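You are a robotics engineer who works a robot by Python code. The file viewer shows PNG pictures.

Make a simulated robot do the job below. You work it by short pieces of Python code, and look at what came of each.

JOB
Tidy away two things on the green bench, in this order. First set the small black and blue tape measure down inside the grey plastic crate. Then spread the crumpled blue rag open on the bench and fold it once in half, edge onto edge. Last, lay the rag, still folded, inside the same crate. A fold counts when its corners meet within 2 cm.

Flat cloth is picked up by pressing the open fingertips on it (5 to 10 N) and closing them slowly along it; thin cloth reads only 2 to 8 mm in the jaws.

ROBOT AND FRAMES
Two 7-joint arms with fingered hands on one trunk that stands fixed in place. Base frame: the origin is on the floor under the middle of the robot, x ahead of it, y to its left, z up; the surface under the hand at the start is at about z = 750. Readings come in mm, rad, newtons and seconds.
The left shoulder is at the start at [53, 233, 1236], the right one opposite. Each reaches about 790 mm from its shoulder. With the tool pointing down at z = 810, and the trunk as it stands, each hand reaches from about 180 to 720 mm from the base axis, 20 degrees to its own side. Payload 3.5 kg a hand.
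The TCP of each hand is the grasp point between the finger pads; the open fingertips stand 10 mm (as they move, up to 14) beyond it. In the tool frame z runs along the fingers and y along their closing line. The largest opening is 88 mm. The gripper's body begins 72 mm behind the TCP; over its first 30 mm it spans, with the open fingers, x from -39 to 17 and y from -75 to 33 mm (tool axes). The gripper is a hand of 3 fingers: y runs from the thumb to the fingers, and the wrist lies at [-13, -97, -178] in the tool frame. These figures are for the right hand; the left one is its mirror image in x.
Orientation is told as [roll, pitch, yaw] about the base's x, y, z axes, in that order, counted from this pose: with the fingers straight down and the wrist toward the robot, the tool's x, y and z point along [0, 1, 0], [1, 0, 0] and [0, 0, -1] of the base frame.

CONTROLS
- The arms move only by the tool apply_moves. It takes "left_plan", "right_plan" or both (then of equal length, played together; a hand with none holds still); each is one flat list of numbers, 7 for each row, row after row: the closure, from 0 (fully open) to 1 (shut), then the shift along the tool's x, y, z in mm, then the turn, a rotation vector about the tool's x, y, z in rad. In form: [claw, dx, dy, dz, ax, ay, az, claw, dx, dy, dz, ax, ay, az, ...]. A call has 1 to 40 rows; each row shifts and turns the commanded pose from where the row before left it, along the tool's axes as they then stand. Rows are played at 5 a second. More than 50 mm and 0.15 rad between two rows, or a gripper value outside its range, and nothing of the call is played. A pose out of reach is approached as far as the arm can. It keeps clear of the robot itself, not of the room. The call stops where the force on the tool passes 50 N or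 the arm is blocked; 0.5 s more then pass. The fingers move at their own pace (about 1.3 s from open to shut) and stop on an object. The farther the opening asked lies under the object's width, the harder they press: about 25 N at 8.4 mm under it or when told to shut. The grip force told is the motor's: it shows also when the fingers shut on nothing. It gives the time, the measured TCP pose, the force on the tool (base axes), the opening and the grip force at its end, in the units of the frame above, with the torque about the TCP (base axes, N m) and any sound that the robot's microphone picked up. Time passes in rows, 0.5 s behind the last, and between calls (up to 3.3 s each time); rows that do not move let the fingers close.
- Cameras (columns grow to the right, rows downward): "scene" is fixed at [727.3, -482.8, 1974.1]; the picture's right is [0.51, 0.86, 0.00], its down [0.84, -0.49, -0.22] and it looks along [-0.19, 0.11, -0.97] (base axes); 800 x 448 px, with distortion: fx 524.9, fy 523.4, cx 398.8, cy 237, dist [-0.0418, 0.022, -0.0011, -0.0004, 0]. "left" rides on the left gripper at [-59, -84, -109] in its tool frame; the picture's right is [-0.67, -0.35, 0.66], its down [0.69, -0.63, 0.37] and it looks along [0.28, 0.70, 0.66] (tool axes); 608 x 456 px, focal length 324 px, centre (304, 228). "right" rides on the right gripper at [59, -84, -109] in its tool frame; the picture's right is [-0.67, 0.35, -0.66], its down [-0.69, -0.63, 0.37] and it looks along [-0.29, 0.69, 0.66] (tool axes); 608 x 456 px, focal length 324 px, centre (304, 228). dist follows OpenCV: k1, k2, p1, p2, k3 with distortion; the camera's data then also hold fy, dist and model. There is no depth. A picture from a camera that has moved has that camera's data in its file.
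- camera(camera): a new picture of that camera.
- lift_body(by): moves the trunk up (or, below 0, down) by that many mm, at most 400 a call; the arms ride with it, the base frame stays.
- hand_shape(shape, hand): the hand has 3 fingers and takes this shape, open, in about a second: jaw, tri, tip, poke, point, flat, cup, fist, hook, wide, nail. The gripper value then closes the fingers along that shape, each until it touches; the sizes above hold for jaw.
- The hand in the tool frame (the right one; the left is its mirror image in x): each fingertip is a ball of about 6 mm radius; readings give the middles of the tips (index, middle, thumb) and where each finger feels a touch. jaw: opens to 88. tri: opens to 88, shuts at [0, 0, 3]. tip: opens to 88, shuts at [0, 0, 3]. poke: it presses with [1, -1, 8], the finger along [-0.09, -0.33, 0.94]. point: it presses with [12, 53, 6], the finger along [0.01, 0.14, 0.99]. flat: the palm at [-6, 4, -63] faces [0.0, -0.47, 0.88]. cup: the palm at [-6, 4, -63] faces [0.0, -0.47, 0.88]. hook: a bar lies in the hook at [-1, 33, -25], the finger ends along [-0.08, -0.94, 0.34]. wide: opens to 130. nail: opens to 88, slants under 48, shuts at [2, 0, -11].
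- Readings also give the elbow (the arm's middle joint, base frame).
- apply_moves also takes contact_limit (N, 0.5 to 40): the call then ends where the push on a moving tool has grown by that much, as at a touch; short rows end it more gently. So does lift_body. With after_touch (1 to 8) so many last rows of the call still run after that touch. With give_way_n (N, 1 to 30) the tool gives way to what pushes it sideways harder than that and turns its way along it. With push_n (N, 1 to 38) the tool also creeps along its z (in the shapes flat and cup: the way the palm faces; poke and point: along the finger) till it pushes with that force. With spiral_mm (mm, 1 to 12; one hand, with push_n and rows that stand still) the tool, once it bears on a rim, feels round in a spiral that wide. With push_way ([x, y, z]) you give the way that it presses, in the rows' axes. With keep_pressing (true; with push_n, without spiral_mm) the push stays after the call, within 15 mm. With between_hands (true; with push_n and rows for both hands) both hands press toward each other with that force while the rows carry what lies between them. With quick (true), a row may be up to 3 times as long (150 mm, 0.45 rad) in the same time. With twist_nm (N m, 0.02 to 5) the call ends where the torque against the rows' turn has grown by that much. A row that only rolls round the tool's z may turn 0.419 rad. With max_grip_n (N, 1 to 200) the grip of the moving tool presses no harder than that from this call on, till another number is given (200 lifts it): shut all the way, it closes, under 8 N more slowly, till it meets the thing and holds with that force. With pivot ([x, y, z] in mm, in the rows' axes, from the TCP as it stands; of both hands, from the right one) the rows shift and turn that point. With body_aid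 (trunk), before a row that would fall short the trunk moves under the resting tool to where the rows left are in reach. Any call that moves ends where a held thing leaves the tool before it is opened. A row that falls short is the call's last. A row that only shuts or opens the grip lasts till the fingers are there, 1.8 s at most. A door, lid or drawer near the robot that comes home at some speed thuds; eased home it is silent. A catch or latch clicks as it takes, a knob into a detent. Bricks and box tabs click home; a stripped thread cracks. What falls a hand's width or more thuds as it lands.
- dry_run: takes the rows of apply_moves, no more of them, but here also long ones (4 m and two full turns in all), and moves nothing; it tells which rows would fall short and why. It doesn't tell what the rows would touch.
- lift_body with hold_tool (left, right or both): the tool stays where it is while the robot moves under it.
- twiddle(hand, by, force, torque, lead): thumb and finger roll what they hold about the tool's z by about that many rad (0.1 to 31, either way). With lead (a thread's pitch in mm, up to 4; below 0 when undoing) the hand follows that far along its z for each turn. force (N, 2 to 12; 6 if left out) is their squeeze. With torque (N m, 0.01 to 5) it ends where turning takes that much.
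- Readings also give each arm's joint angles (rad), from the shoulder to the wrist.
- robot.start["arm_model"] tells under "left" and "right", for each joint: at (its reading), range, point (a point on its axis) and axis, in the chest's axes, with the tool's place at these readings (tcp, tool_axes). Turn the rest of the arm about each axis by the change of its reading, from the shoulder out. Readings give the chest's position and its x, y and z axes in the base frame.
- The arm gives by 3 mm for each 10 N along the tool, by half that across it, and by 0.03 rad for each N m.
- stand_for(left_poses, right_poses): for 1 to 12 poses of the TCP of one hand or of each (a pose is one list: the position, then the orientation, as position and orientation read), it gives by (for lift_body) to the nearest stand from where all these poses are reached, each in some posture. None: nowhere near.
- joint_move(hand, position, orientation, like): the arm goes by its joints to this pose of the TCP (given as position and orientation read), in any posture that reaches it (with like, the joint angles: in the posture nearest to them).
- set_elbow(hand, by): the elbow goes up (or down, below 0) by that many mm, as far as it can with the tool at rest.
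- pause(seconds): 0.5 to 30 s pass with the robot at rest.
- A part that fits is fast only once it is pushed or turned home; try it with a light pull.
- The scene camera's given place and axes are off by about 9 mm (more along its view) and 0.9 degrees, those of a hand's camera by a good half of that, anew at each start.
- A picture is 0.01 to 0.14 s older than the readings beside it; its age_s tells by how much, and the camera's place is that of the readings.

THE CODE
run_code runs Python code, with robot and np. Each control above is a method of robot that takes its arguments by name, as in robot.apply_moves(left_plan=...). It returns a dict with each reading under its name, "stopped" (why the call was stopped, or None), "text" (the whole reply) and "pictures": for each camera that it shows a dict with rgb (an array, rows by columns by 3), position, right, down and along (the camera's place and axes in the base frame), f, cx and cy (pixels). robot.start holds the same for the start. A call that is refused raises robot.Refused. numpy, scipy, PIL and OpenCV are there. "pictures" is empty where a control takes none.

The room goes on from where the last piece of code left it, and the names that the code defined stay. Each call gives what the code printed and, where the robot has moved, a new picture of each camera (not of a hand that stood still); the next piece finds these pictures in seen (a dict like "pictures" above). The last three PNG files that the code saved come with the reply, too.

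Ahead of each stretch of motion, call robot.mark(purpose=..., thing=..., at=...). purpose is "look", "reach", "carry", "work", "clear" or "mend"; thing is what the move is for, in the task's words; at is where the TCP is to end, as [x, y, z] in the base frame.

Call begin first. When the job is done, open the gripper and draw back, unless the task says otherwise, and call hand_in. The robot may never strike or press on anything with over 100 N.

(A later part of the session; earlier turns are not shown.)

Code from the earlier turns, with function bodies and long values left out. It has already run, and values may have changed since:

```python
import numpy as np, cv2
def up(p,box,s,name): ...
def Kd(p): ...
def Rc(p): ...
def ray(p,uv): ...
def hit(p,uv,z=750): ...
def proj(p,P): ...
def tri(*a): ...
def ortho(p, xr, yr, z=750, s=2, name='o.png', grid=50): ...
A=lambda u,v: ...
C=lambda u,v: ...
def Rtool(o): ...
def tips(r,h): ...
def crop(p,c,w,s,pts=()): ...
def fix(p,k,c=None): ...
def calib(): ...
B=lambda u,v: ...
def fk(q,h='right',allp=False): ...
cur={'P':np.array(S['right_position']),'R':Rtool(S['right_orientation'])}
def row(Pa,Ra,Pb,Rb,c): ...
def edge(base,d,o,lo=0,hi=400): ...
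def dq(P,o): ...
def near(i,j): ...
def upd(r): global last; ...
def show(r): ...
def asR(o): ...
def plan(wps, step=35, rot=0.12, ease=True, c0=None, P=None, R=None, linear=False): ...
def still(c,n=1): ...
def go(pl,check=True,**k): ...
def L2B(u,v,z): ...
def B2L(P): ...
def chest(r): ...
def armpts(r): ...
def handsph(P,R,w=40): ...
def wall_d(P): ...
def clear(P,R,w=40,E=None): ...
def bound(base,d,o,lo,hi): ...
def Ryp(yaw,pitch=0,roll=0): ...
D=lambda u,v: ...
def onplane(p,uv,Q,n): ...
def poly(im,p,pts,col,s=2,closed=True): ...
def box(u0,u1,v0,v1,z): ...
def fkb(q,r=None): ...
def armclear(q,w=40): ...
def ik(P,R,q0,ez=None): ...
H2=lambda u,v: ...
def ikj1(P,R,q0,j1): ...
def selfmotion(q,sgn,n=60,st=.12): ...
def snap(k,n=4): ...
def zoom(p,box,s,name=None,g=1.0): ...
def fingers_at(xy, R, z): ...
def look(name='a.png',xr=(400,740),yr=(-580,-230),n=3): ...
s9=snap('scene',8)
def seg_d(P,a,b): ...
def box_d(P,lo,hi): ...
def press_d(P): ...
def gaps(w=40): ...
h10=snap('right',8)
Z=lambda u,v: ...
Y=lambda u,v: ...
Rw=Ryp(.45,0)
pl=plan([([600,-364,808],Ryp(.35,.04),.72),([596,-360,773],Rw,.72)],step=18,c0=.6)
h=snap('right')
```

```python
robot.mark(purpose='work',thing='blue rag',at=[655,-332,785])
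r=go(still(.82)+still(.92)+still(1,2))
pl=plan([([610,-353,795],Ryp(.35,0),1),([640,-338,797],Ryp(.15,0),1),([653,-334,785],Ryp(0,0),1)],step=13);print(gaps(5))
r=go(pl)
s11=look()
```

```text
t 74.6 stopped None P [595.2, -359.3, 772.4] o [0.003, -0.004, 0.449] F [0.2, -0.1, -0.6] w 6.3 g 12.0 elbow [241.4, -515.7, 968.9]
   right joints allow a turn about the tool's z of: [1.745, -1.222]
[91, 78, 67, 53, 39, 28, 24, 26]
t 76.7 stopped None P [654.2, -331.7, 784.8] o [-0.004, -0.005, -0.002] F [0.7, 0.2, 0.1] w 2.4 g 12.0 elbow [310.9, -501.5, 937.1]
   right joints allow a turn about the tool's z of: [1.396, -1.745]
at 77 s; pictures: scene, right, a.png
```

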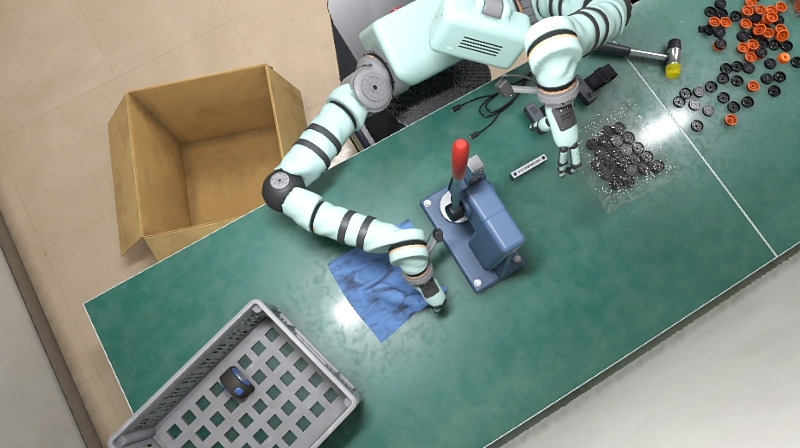

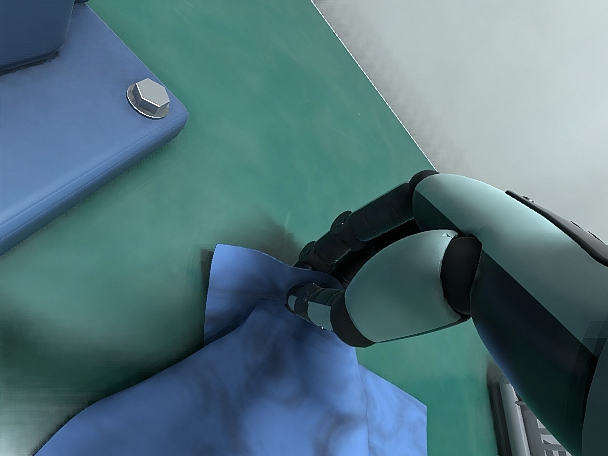

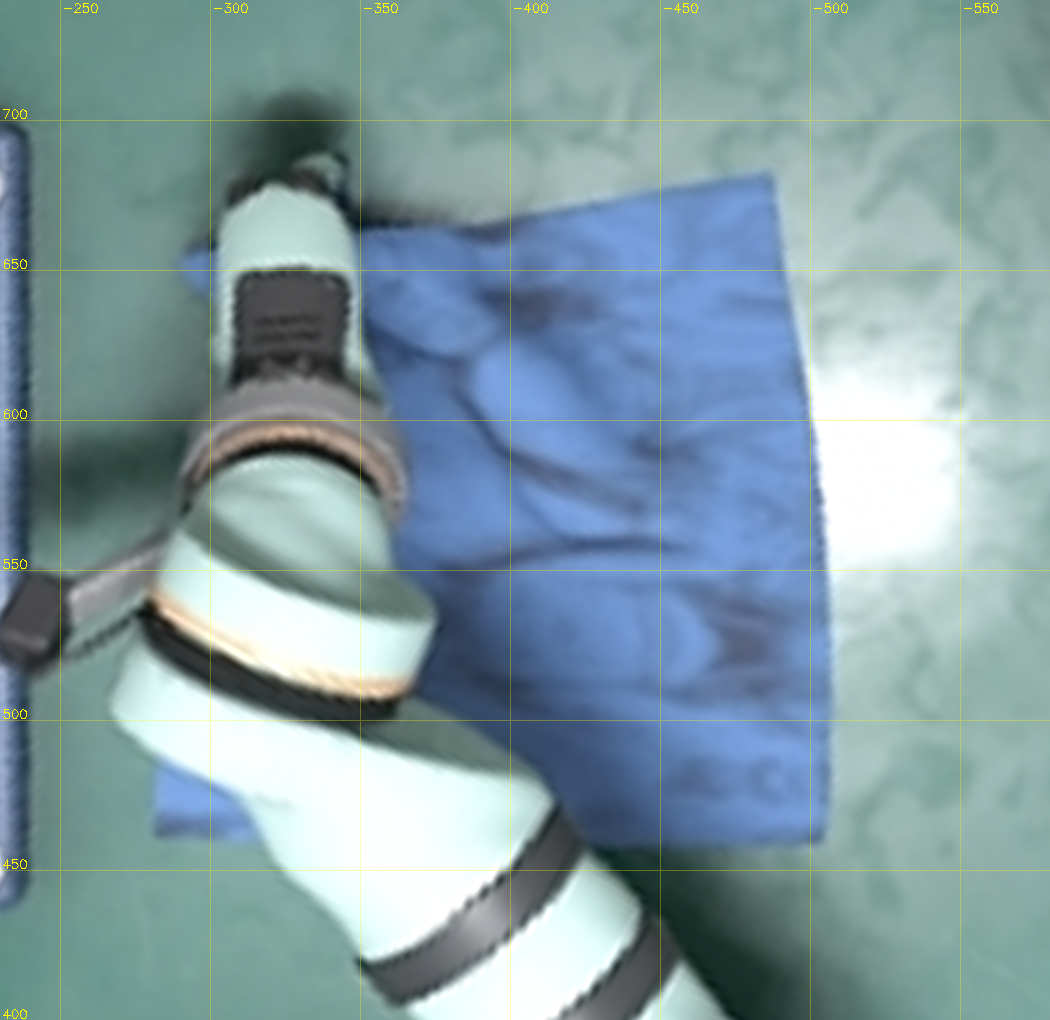

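```python
r=go(plan([([657,-331,767],Ryp(0,0),1)],step=10)+still(.85)+still(.65)+still(.55))
robot.mark(purpose='clear',thing='blue rag',at=[668,-322,815])
pl=plan([([660,-329,790],Ryp(.15,.03),.55),([668,-322,815],Ryp(.45,.1),.7)],step=16);print(gaps(40))
r=go(pl)
s12=look();h12=snap('right');ortho(h12,(560,720),(-420,-230),z=753,s=5,name='b.png',grid=20)
```

```text
t 79.1 stopped None P [655.9, -334.3, 766.9] o [0.001, 0.003, 0.001] F [0.1, -0.1, -0.4] w 38.2 g 0.1 elbow [314.8, -501.2, 928.5]
   right joints allow a turn about the tool's z of: [1.396, -1.745]
[35, 29, 27, 29, 33, 36]
t 80.8 stopped None P [669.1, -321.3, 815.1] o [0.003, 0.099, 0.45] F [0.2, 0.2, 0.5] w 27.5 g 0.1 elbow [345.8, -482.5, 930.1]
   right joints allow a turn about the tool's z of: [2.269, -1.047]
at 81 s; pictures: scene, right, a.png, b.png
```

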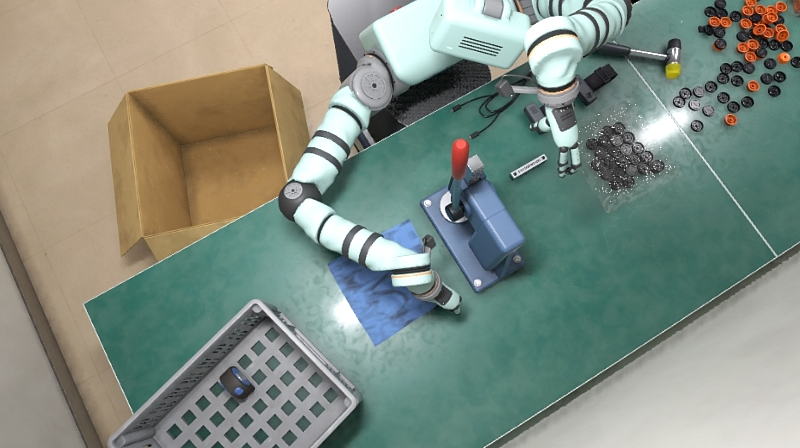

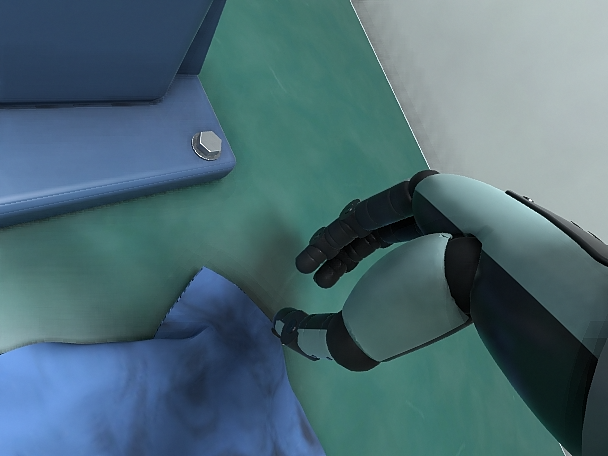

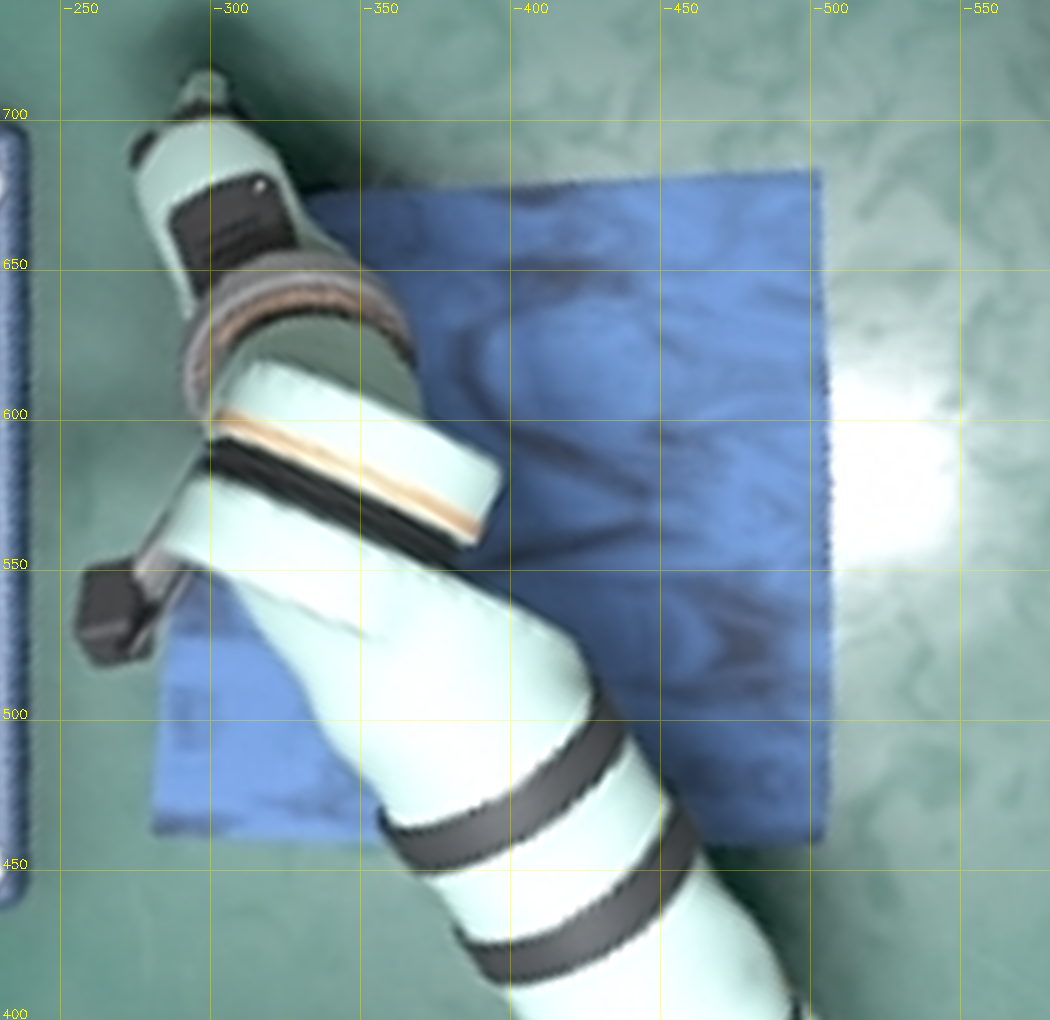

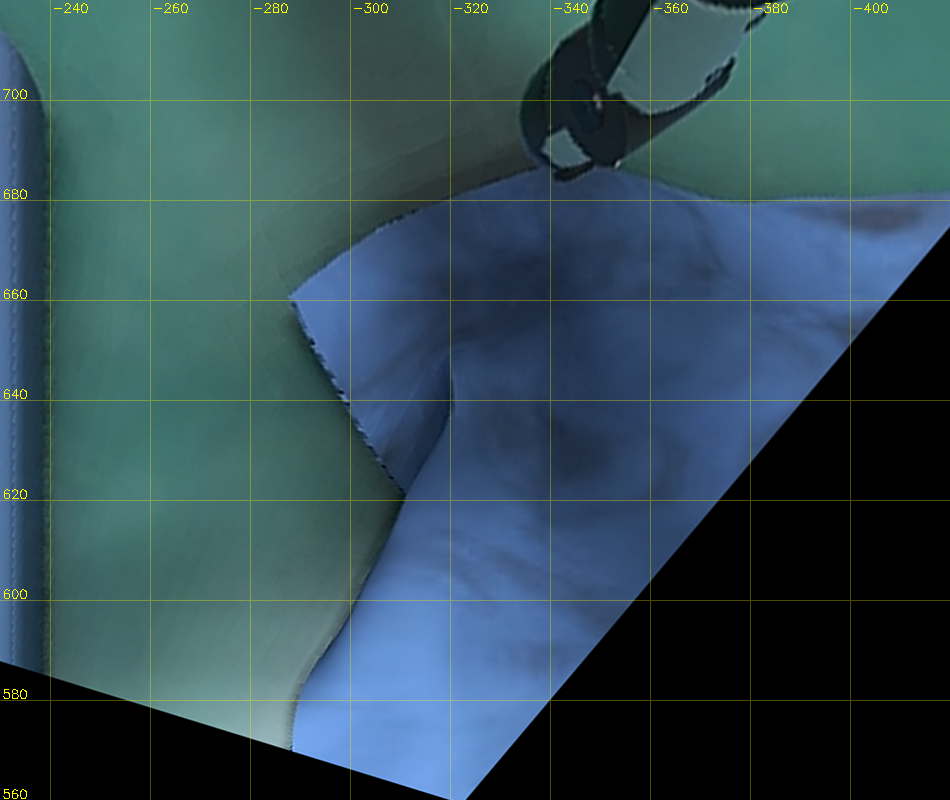

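```python
Ra=Ryp(.6,.2);Pa=fingers_at((660,-304),Ra,762)
robot.mark(purpose='reach',thing='blue rag',at=Pa)
pl=plan([(Pa[:2]+[770],Ra,.95)],step=16,c0=.7);print(gaps(5))
r=go(pl)
r=go(plan([(Pa[:2]+[755],Ra,.95)],step=3,ease=False),contact_limit=3)
Rb=Ryp(.2,.2);Pb=fingers_at((690,-296),Rb,cur['P'][2]-.5)
robot.mark(purpose='work',thing='blue rag',at=Pb)
pl=plan([(Pb,Rb,.95)],step=7,rot=.08);print(gaps(5))
r=go(still(.95,2)+pl,push_n=4)
s13=look();h13=snap('right');ortho(h13,(560,720),(-420,-230),z=753,s=5,name='b.png',grid=20)
```

```text
[36, 36, 37, 39, 37]
t 82.3 stopped None P [651.4, -306.7, 768.8] o [-0.004, 0.201, 0.603] F [-0.1, -0.6, 0.3] w 8.4 g 3.3 elbow [353.1, -479.7, 917.2]
   right joints allow a turn about the tool's z of: [2.443, -1.047]
t 83.9 stopped stopped in row 5 (right hand): the force on the tool changed by as much as was asked; the commanded pose now lies on the row's line, as far along as the tool got P [653.5, -307.3, 761.2] o [0.0, 0.201, 0.601] F [-0.9, -0.5, 1.8] w 4.2 g 0.0 elbow [354.1, -480.0, 910.6]
   right joints allow a turn about the tool's z of: [2.443, -1.047]
   stopped in row 5 (right hand): the force on the tool changed by as much as was asked; the commanded pose now lies on the row's line, as far along as the tool got
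[33, 34, 34, 35, 35, 28, 25]
t 86.2 stopped None P [680.9, -294.0, 763.6] o [0.002, 0.203, 0.196] F [-0.3, -1.9, 7.0] w 4.2 g 0.1 elbow [376.7, -463.0, 916.9]
   right joints allow a turn about the tool's z of: [2.094, -1.396]
at 86 s; pictures: scene, right, a.png, b.png
```

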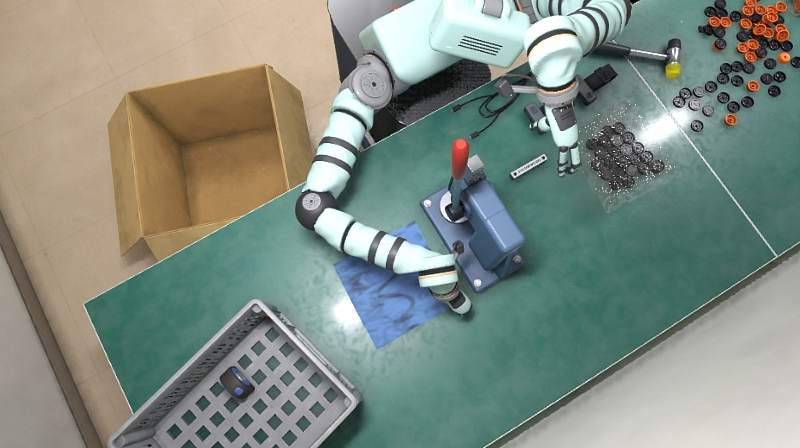

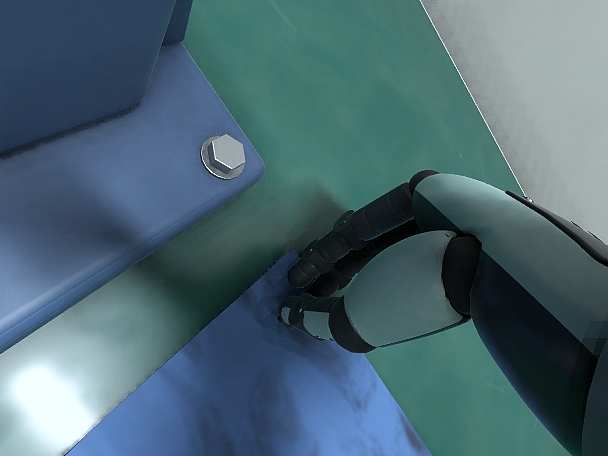

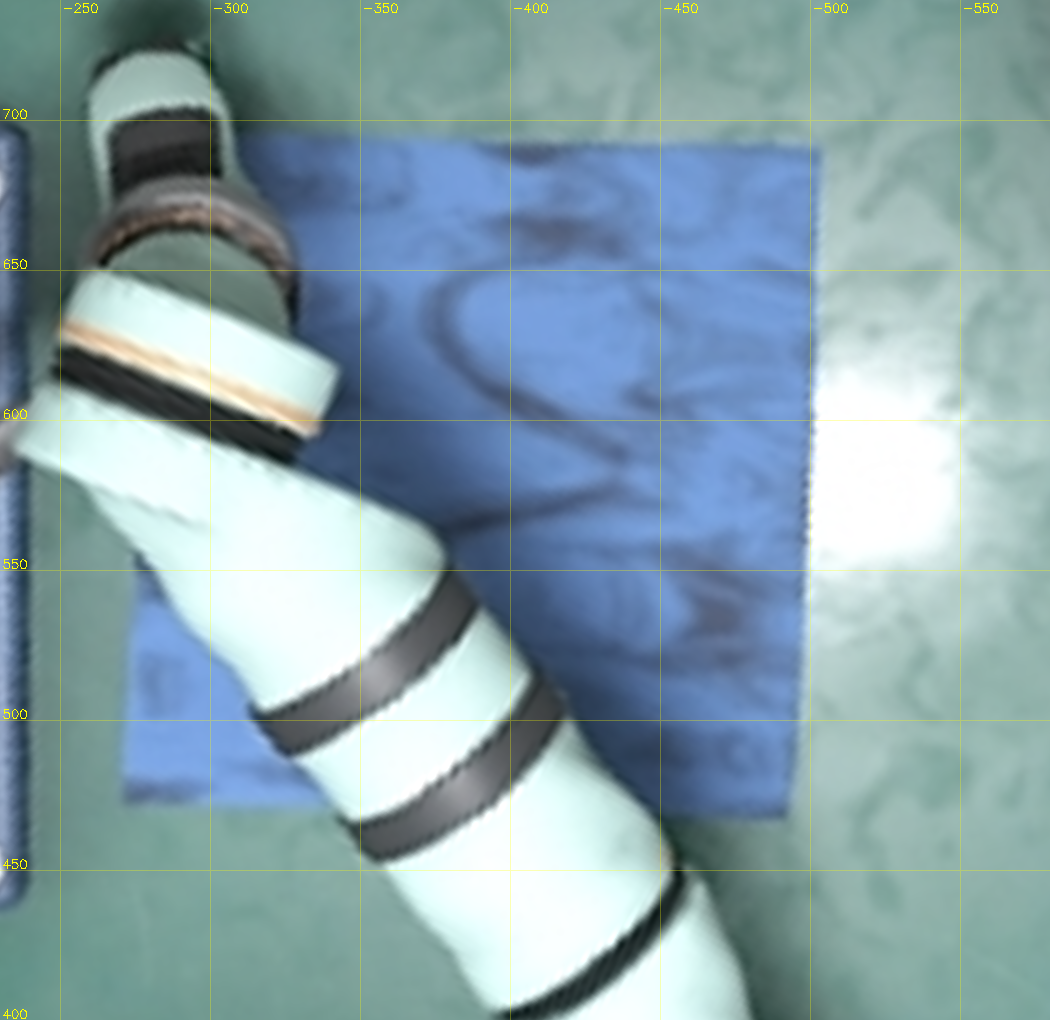

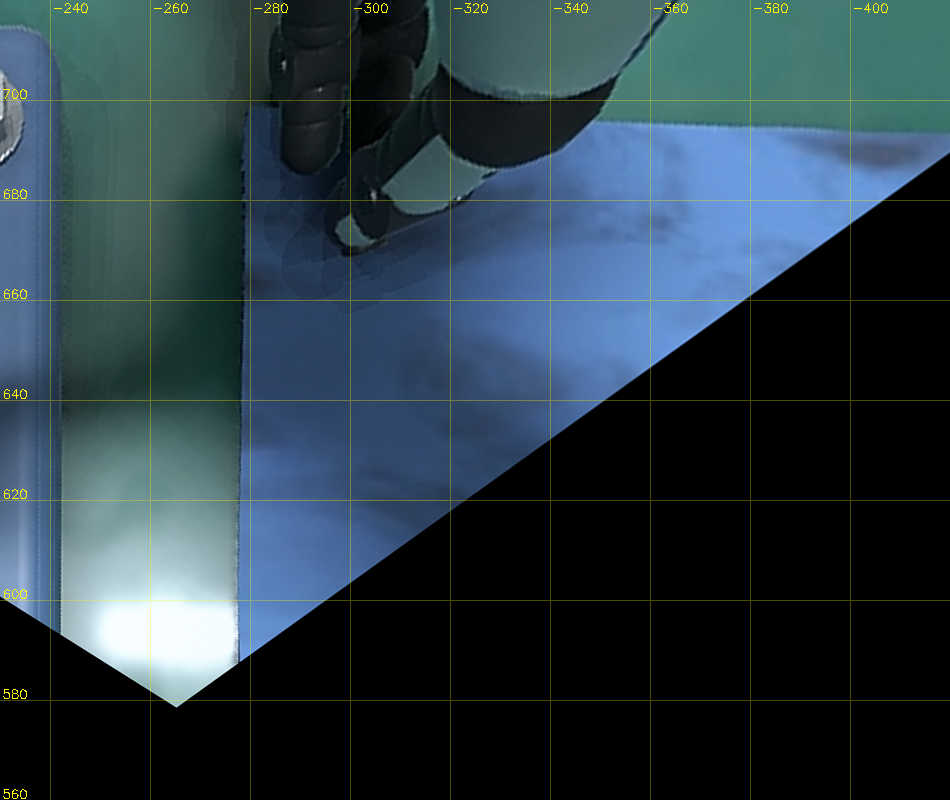

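```python
Rp=Ryp(-.76,-.01)
robot.mark(purpose='reach',thing='blue rag',at=[491,-468,761])
pl=plan([([676,-302,785],Ryp(.25,.18),.95),([590,-400,815],Ryp(-.15,.1),.8),([500,-462,800],Ryp(-.68,0),.68),([491,-468,771],Rp,.68)],step=30);print(gaps(30))
r=go(pl)
s14=look();h14=snap('right');ortho(h14,(440,600),(-540,-380),z=752,s=5,name='b.png',grid=20)
print(tips(r,'right'))
```

```text
[30, 22, 21, 30, 45, 59, 71, 83, 95, 105, 113, 120]
t 89.2 stopped None P [492.3, -468.4, 766.4] o [0.001, -0.012, -0.755] F [-0.3, 0.9, 1.1] w 27.0 g 0.1 elbow [144.3, -501.7, 1029.0]
   right joints allow a turn about the tool's z of: [0.698, -1.92]
[[ 510.1 -479.1  763.5]
 [ 500.3 -488.7  763.9]
 [ 477.  -455.4  764.3]]
at 89 s; pictures: scene, right, a.png, b.png
```

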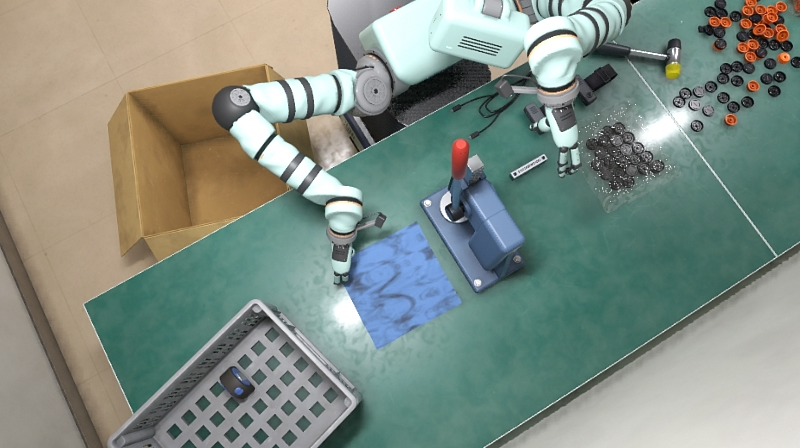

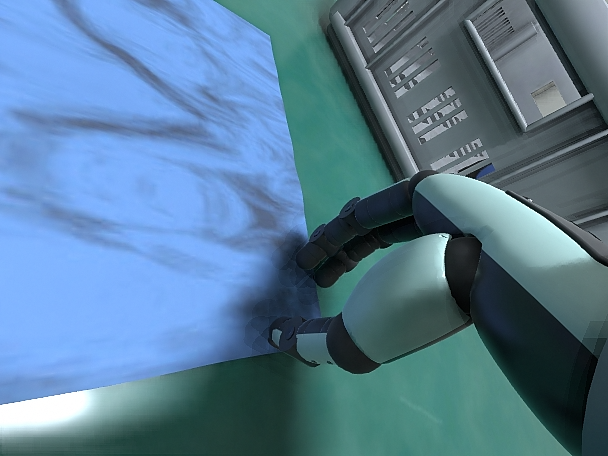

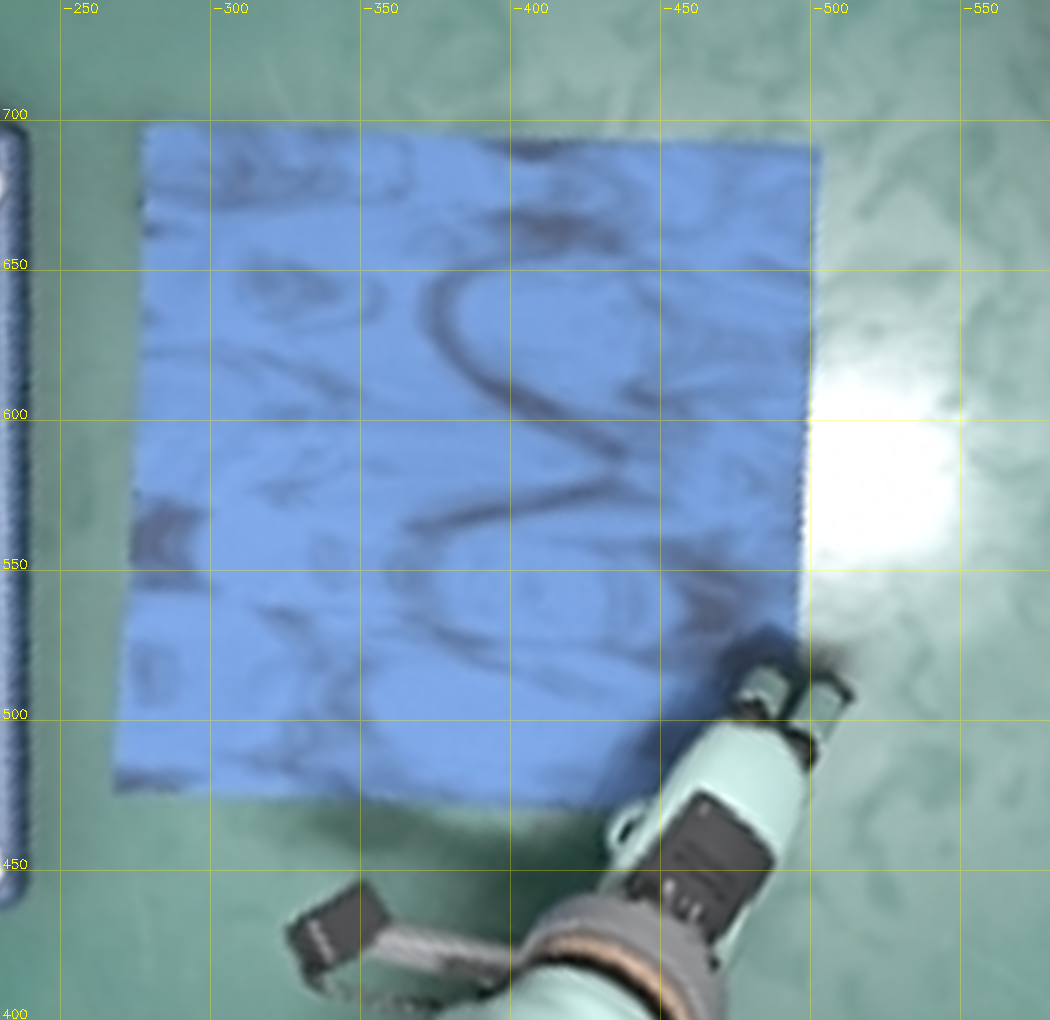

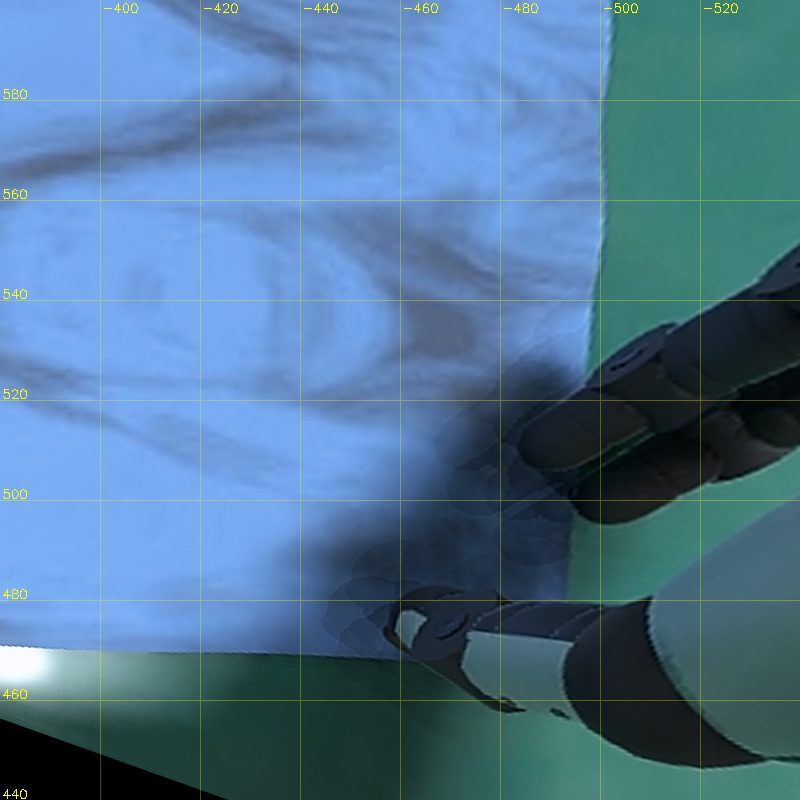

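```python
robot.mark(purpose='work',thing='blue rag',at=[491,-467,761])
r=go(plan([([491.5,-467,756],Rp,.68)],step=3,ease=False),contact_limit=3)
pl=still(.68,2)+sum([still(c) for c in (.73,.78,.83,.88,.93,1,1,1)],[])
r=go(pl,push_n=6,max_grip_n=14)
print(r['right_fingertips'])
h=snap('right');zoom(h,(160,170,420,420),4,'a.png',g=.8)
```

```text
t 90.6 stopped stopped in row 4 (right hand): the force on the tool changed by as much as was asked; the commanded pose now lies on the row's line, as far along as the tool got P [491.0, -467.3, 761.3] o [0.002, -0.011, -0.755] F [-0.5, 0.5, 1.8] w 28.7 g 0.0 elbow [146.8, -500.3, 1025.2]
   right joints allow a turn about the tool's z of: [0.698, -1.92]
   stopped in row 4 (right hand): the force on the tool changed by as much as was asked; the commanded pose now lies on the row's line, as far along as the tool got
t 94.0 stopped None P [492.1, -469.3, 758.3] o [0.001, -0.013, -0.765] F [0.0, -0.5, 5.6] w 5.5 g 14.4 elbow [149.9, -501.9, 1028.4]
   right joints allow a turn about the tool's z of: [0.698, -1.92]
[[6.1, 7.2, 1.9], [-9.5, 5.8, 1.9], [0.6, -3.7, 2.2]]
at 94 s; pictures: scene, right, a.png
```

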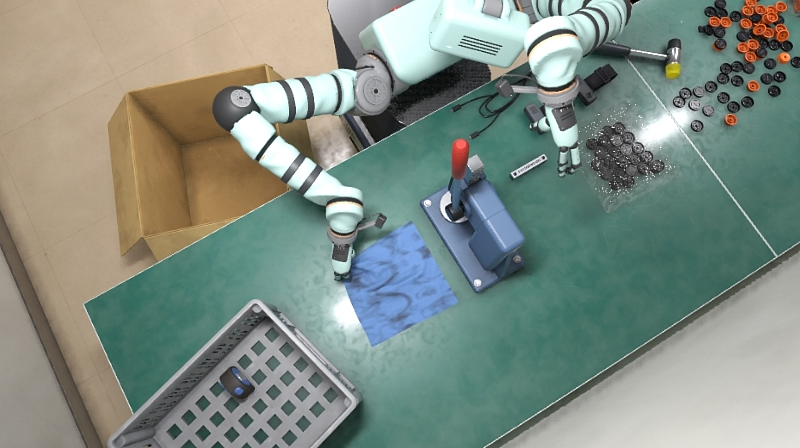

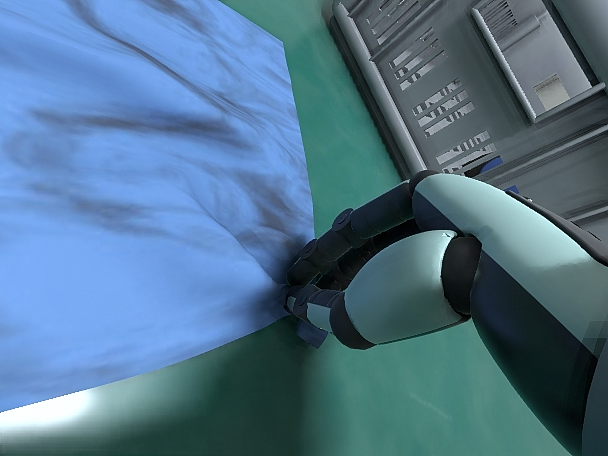

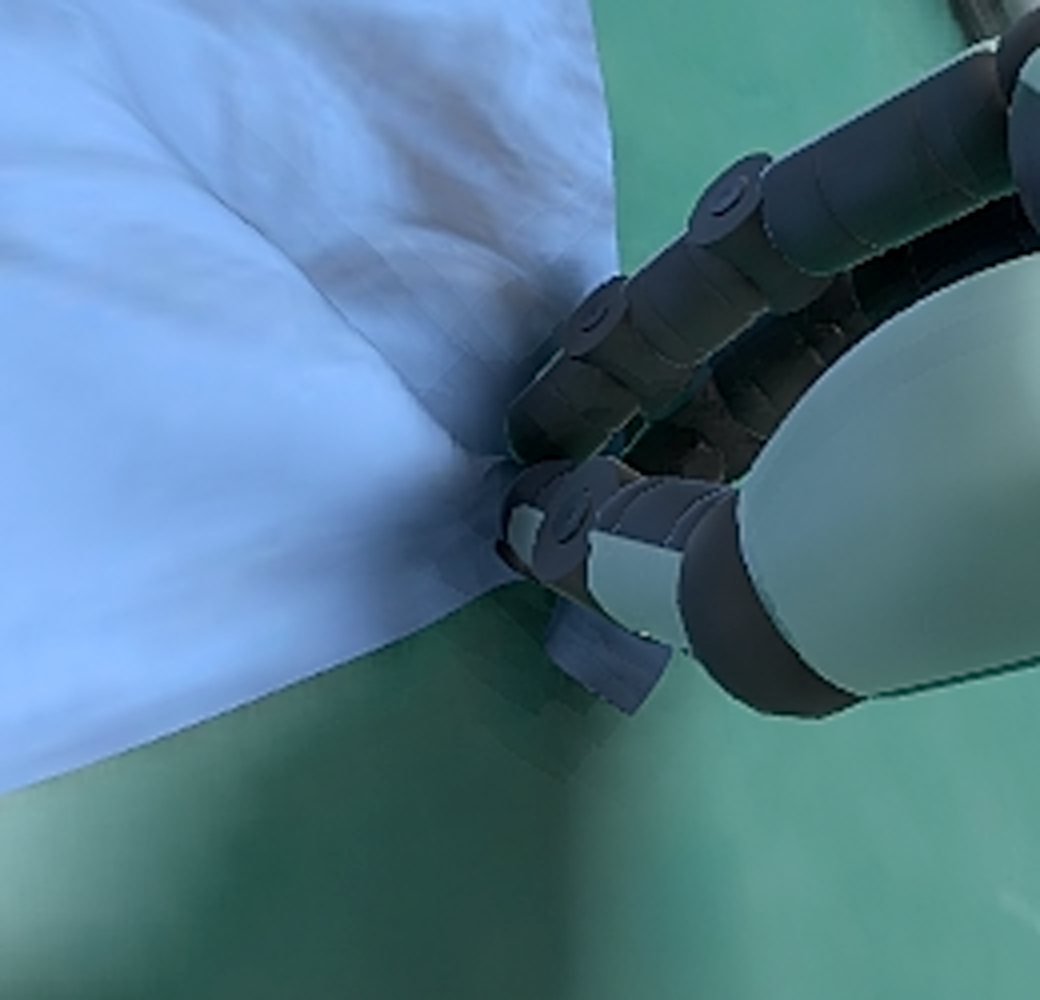

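```python
robot.mark(purpose='work',thing='blue rag',at=[660,-482,770])
pl=plan([([503,-470,792],Ryp(-.68,0),1),([540,-473,824],Ryp(-.42,.08),1),([585,-477,830],Ryp(-.1,.17),1),([628,-480,808],Ryp(.18,.25),1)],step=16);print(gaps(5))
r=go(pl)
s15=look();h15=snap('right')
```

```text
[123, 118, 115, 115, 116, 116, 112, 107, 102, 96, 88, 79, 75]
t 97.3 stopped None P [627.4, -479.0, 807.0] o [0.006, 0.254, 0.182] F [-0.4, 0.4, 1.0] w 5.2 g 14.3 elbow [294.5, -507.3, 946.9]
   right joints allow a turn about the tool's z of: [2.269, -0.873]
at 102 s; pictures: scene, right, a.png
```

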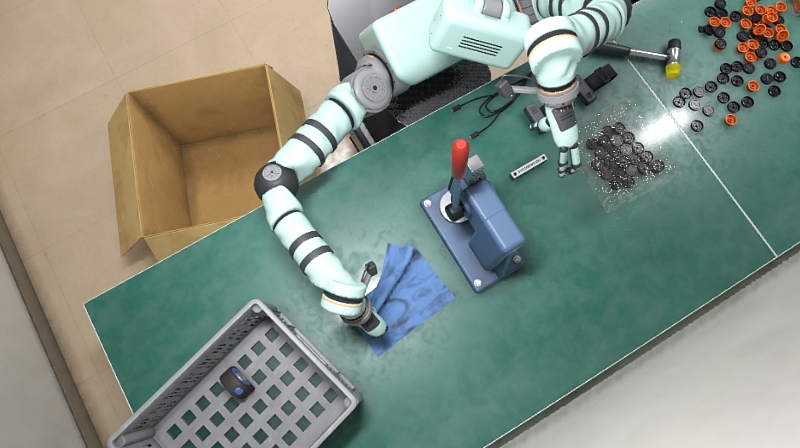

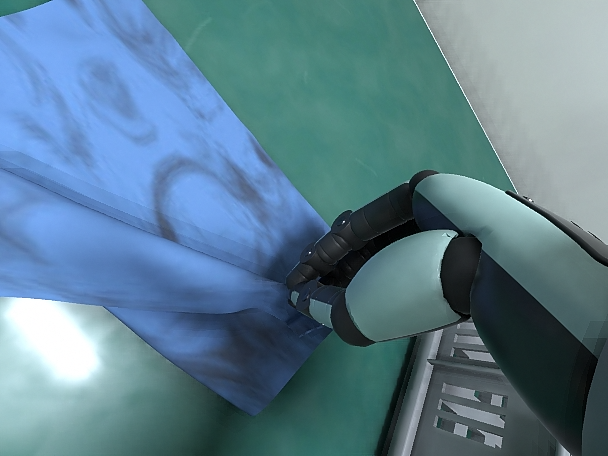

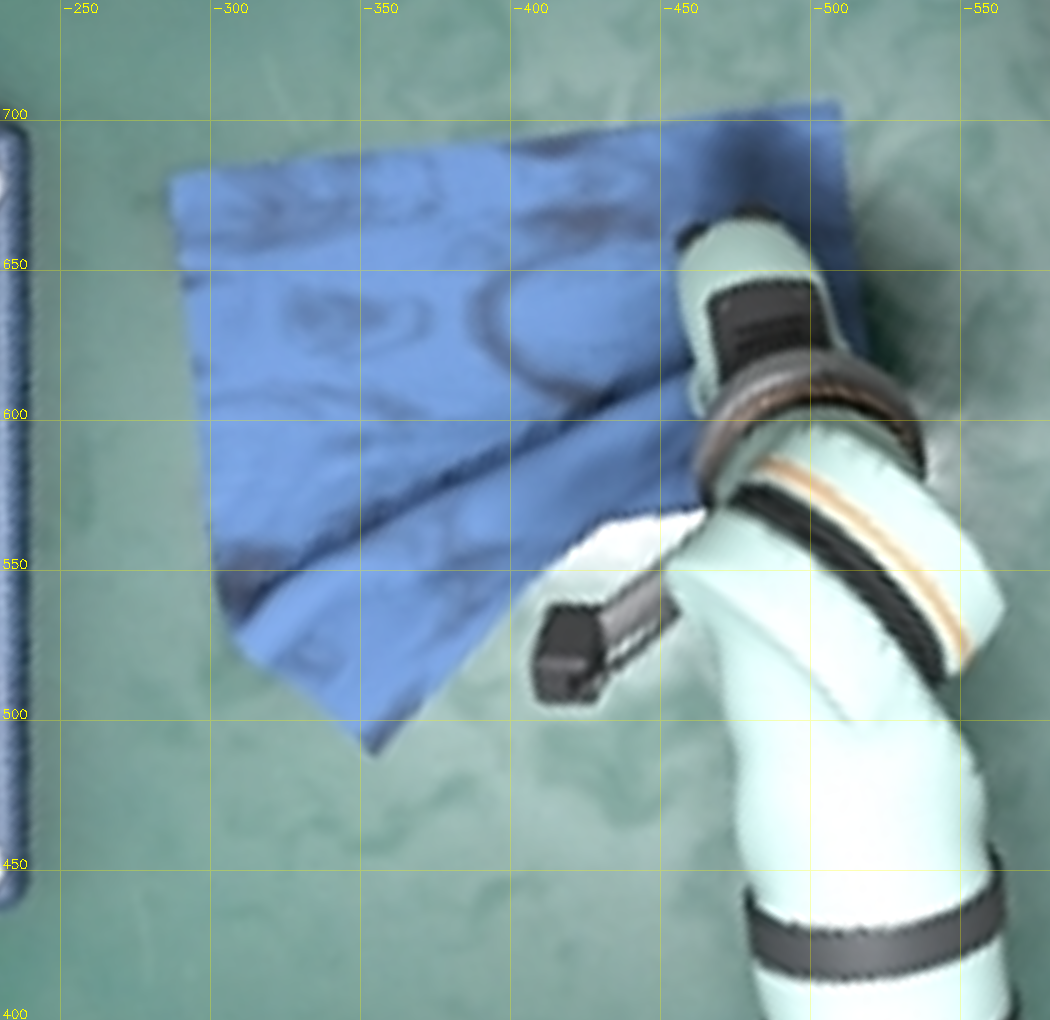

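```python
pl=plan([([655,-484,790],Ryp(.38,.3),1),([674,-488,773],Ryp(.55,.3),1)],step=10,rot=.08);print(gaps(5))
r=go(pl)
s16=look();h16=snap('right');zoom(h16,(160,170,420,420),4,'b.png',g=.8)
```

```text
[73, 68, 64, 60, 56, 51, 48]
t 109.3 stopped None P [673.6, -488.6, 771.2] o [-0.004, 0.298, 0.551] F [0.0, -0.8, 0.0] w 5.2 g 13.9 elbow [361.9, -474.0, 921.8]
   right joints allow a turn about the tool's z of: [2.618, -0.349]
at 114 s; pictures: scene, right, a.png, b.png
```

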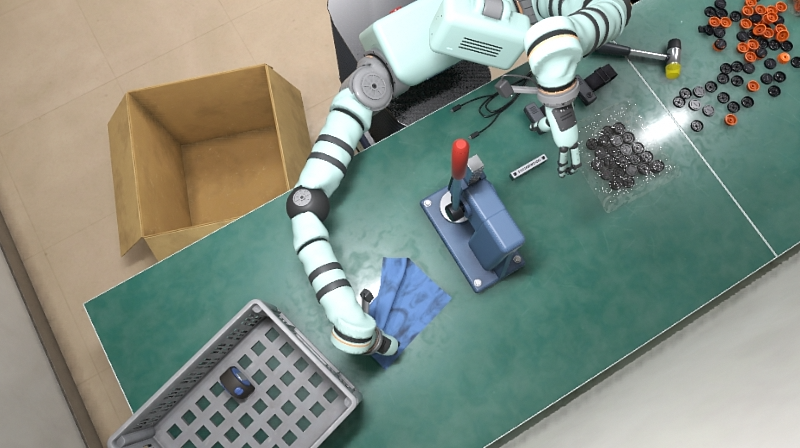

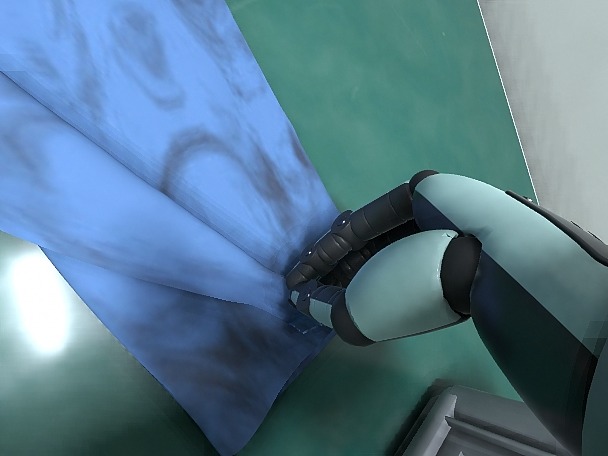

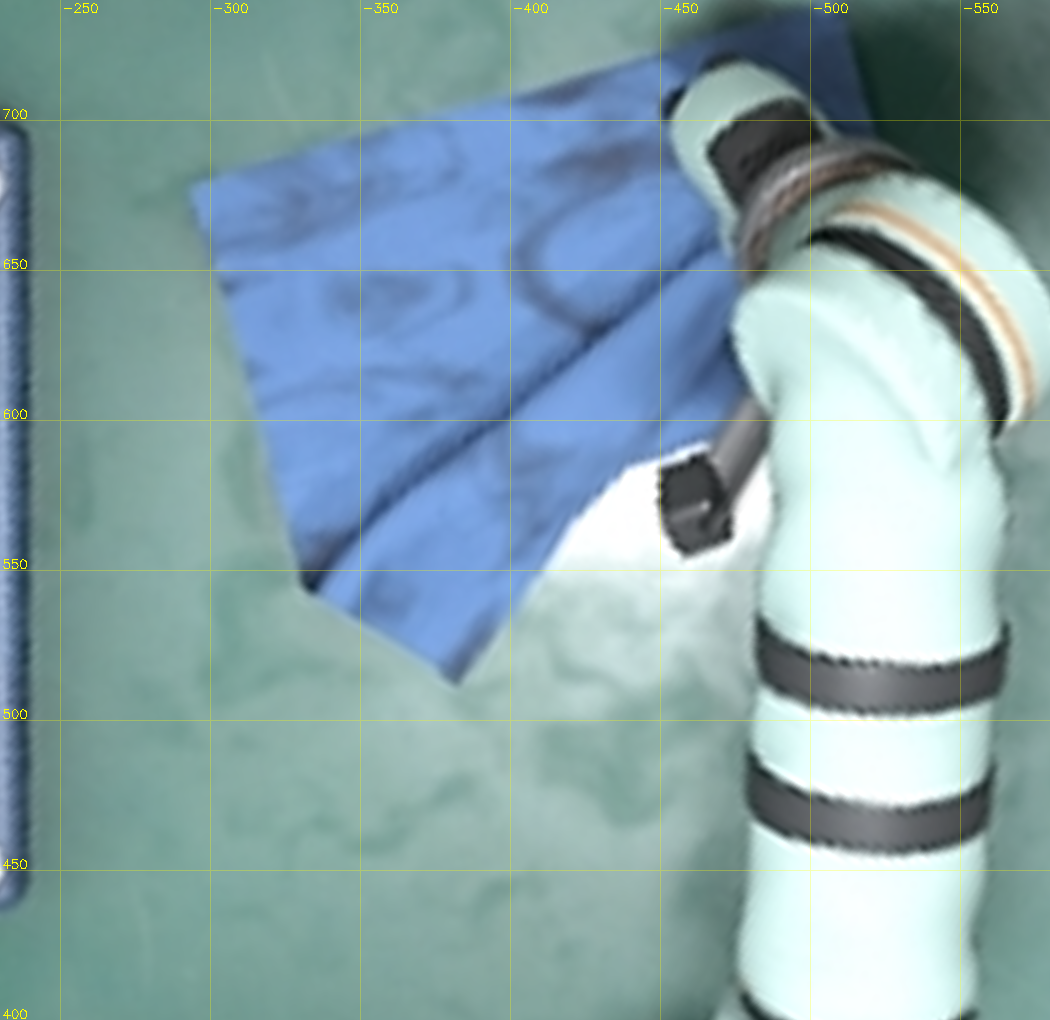

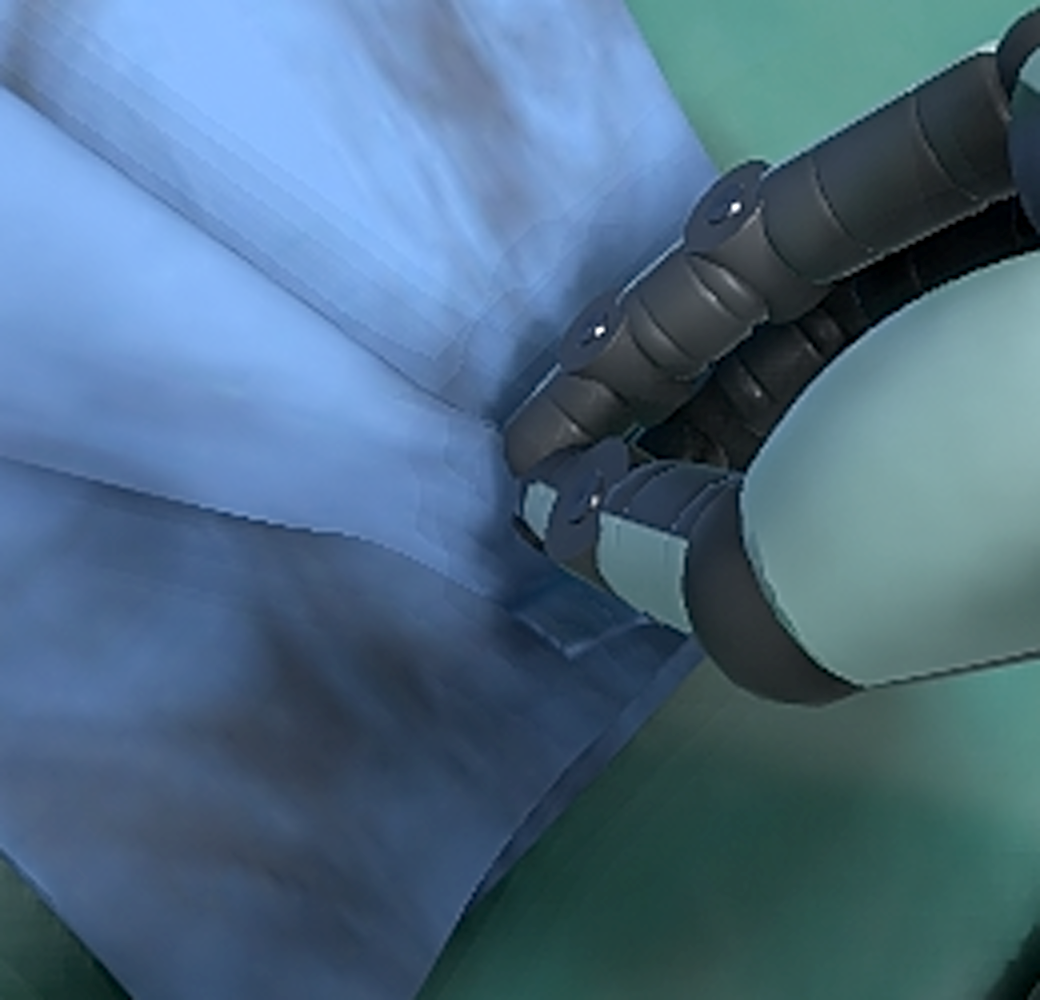

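```python
ortho(s16,(480,780),(-600,-270),z=752,s=3,name='a.png')
ortho(h16,(520,760),(-600,-340),z=757,s=4,name='b.png',grid=20)
ortho(h15,(520,760),(-600,-340),z=757,s=4,name='c.png',grid=20)
```

```text
at 114 s; pictures: a.png, b.png, c.png
```

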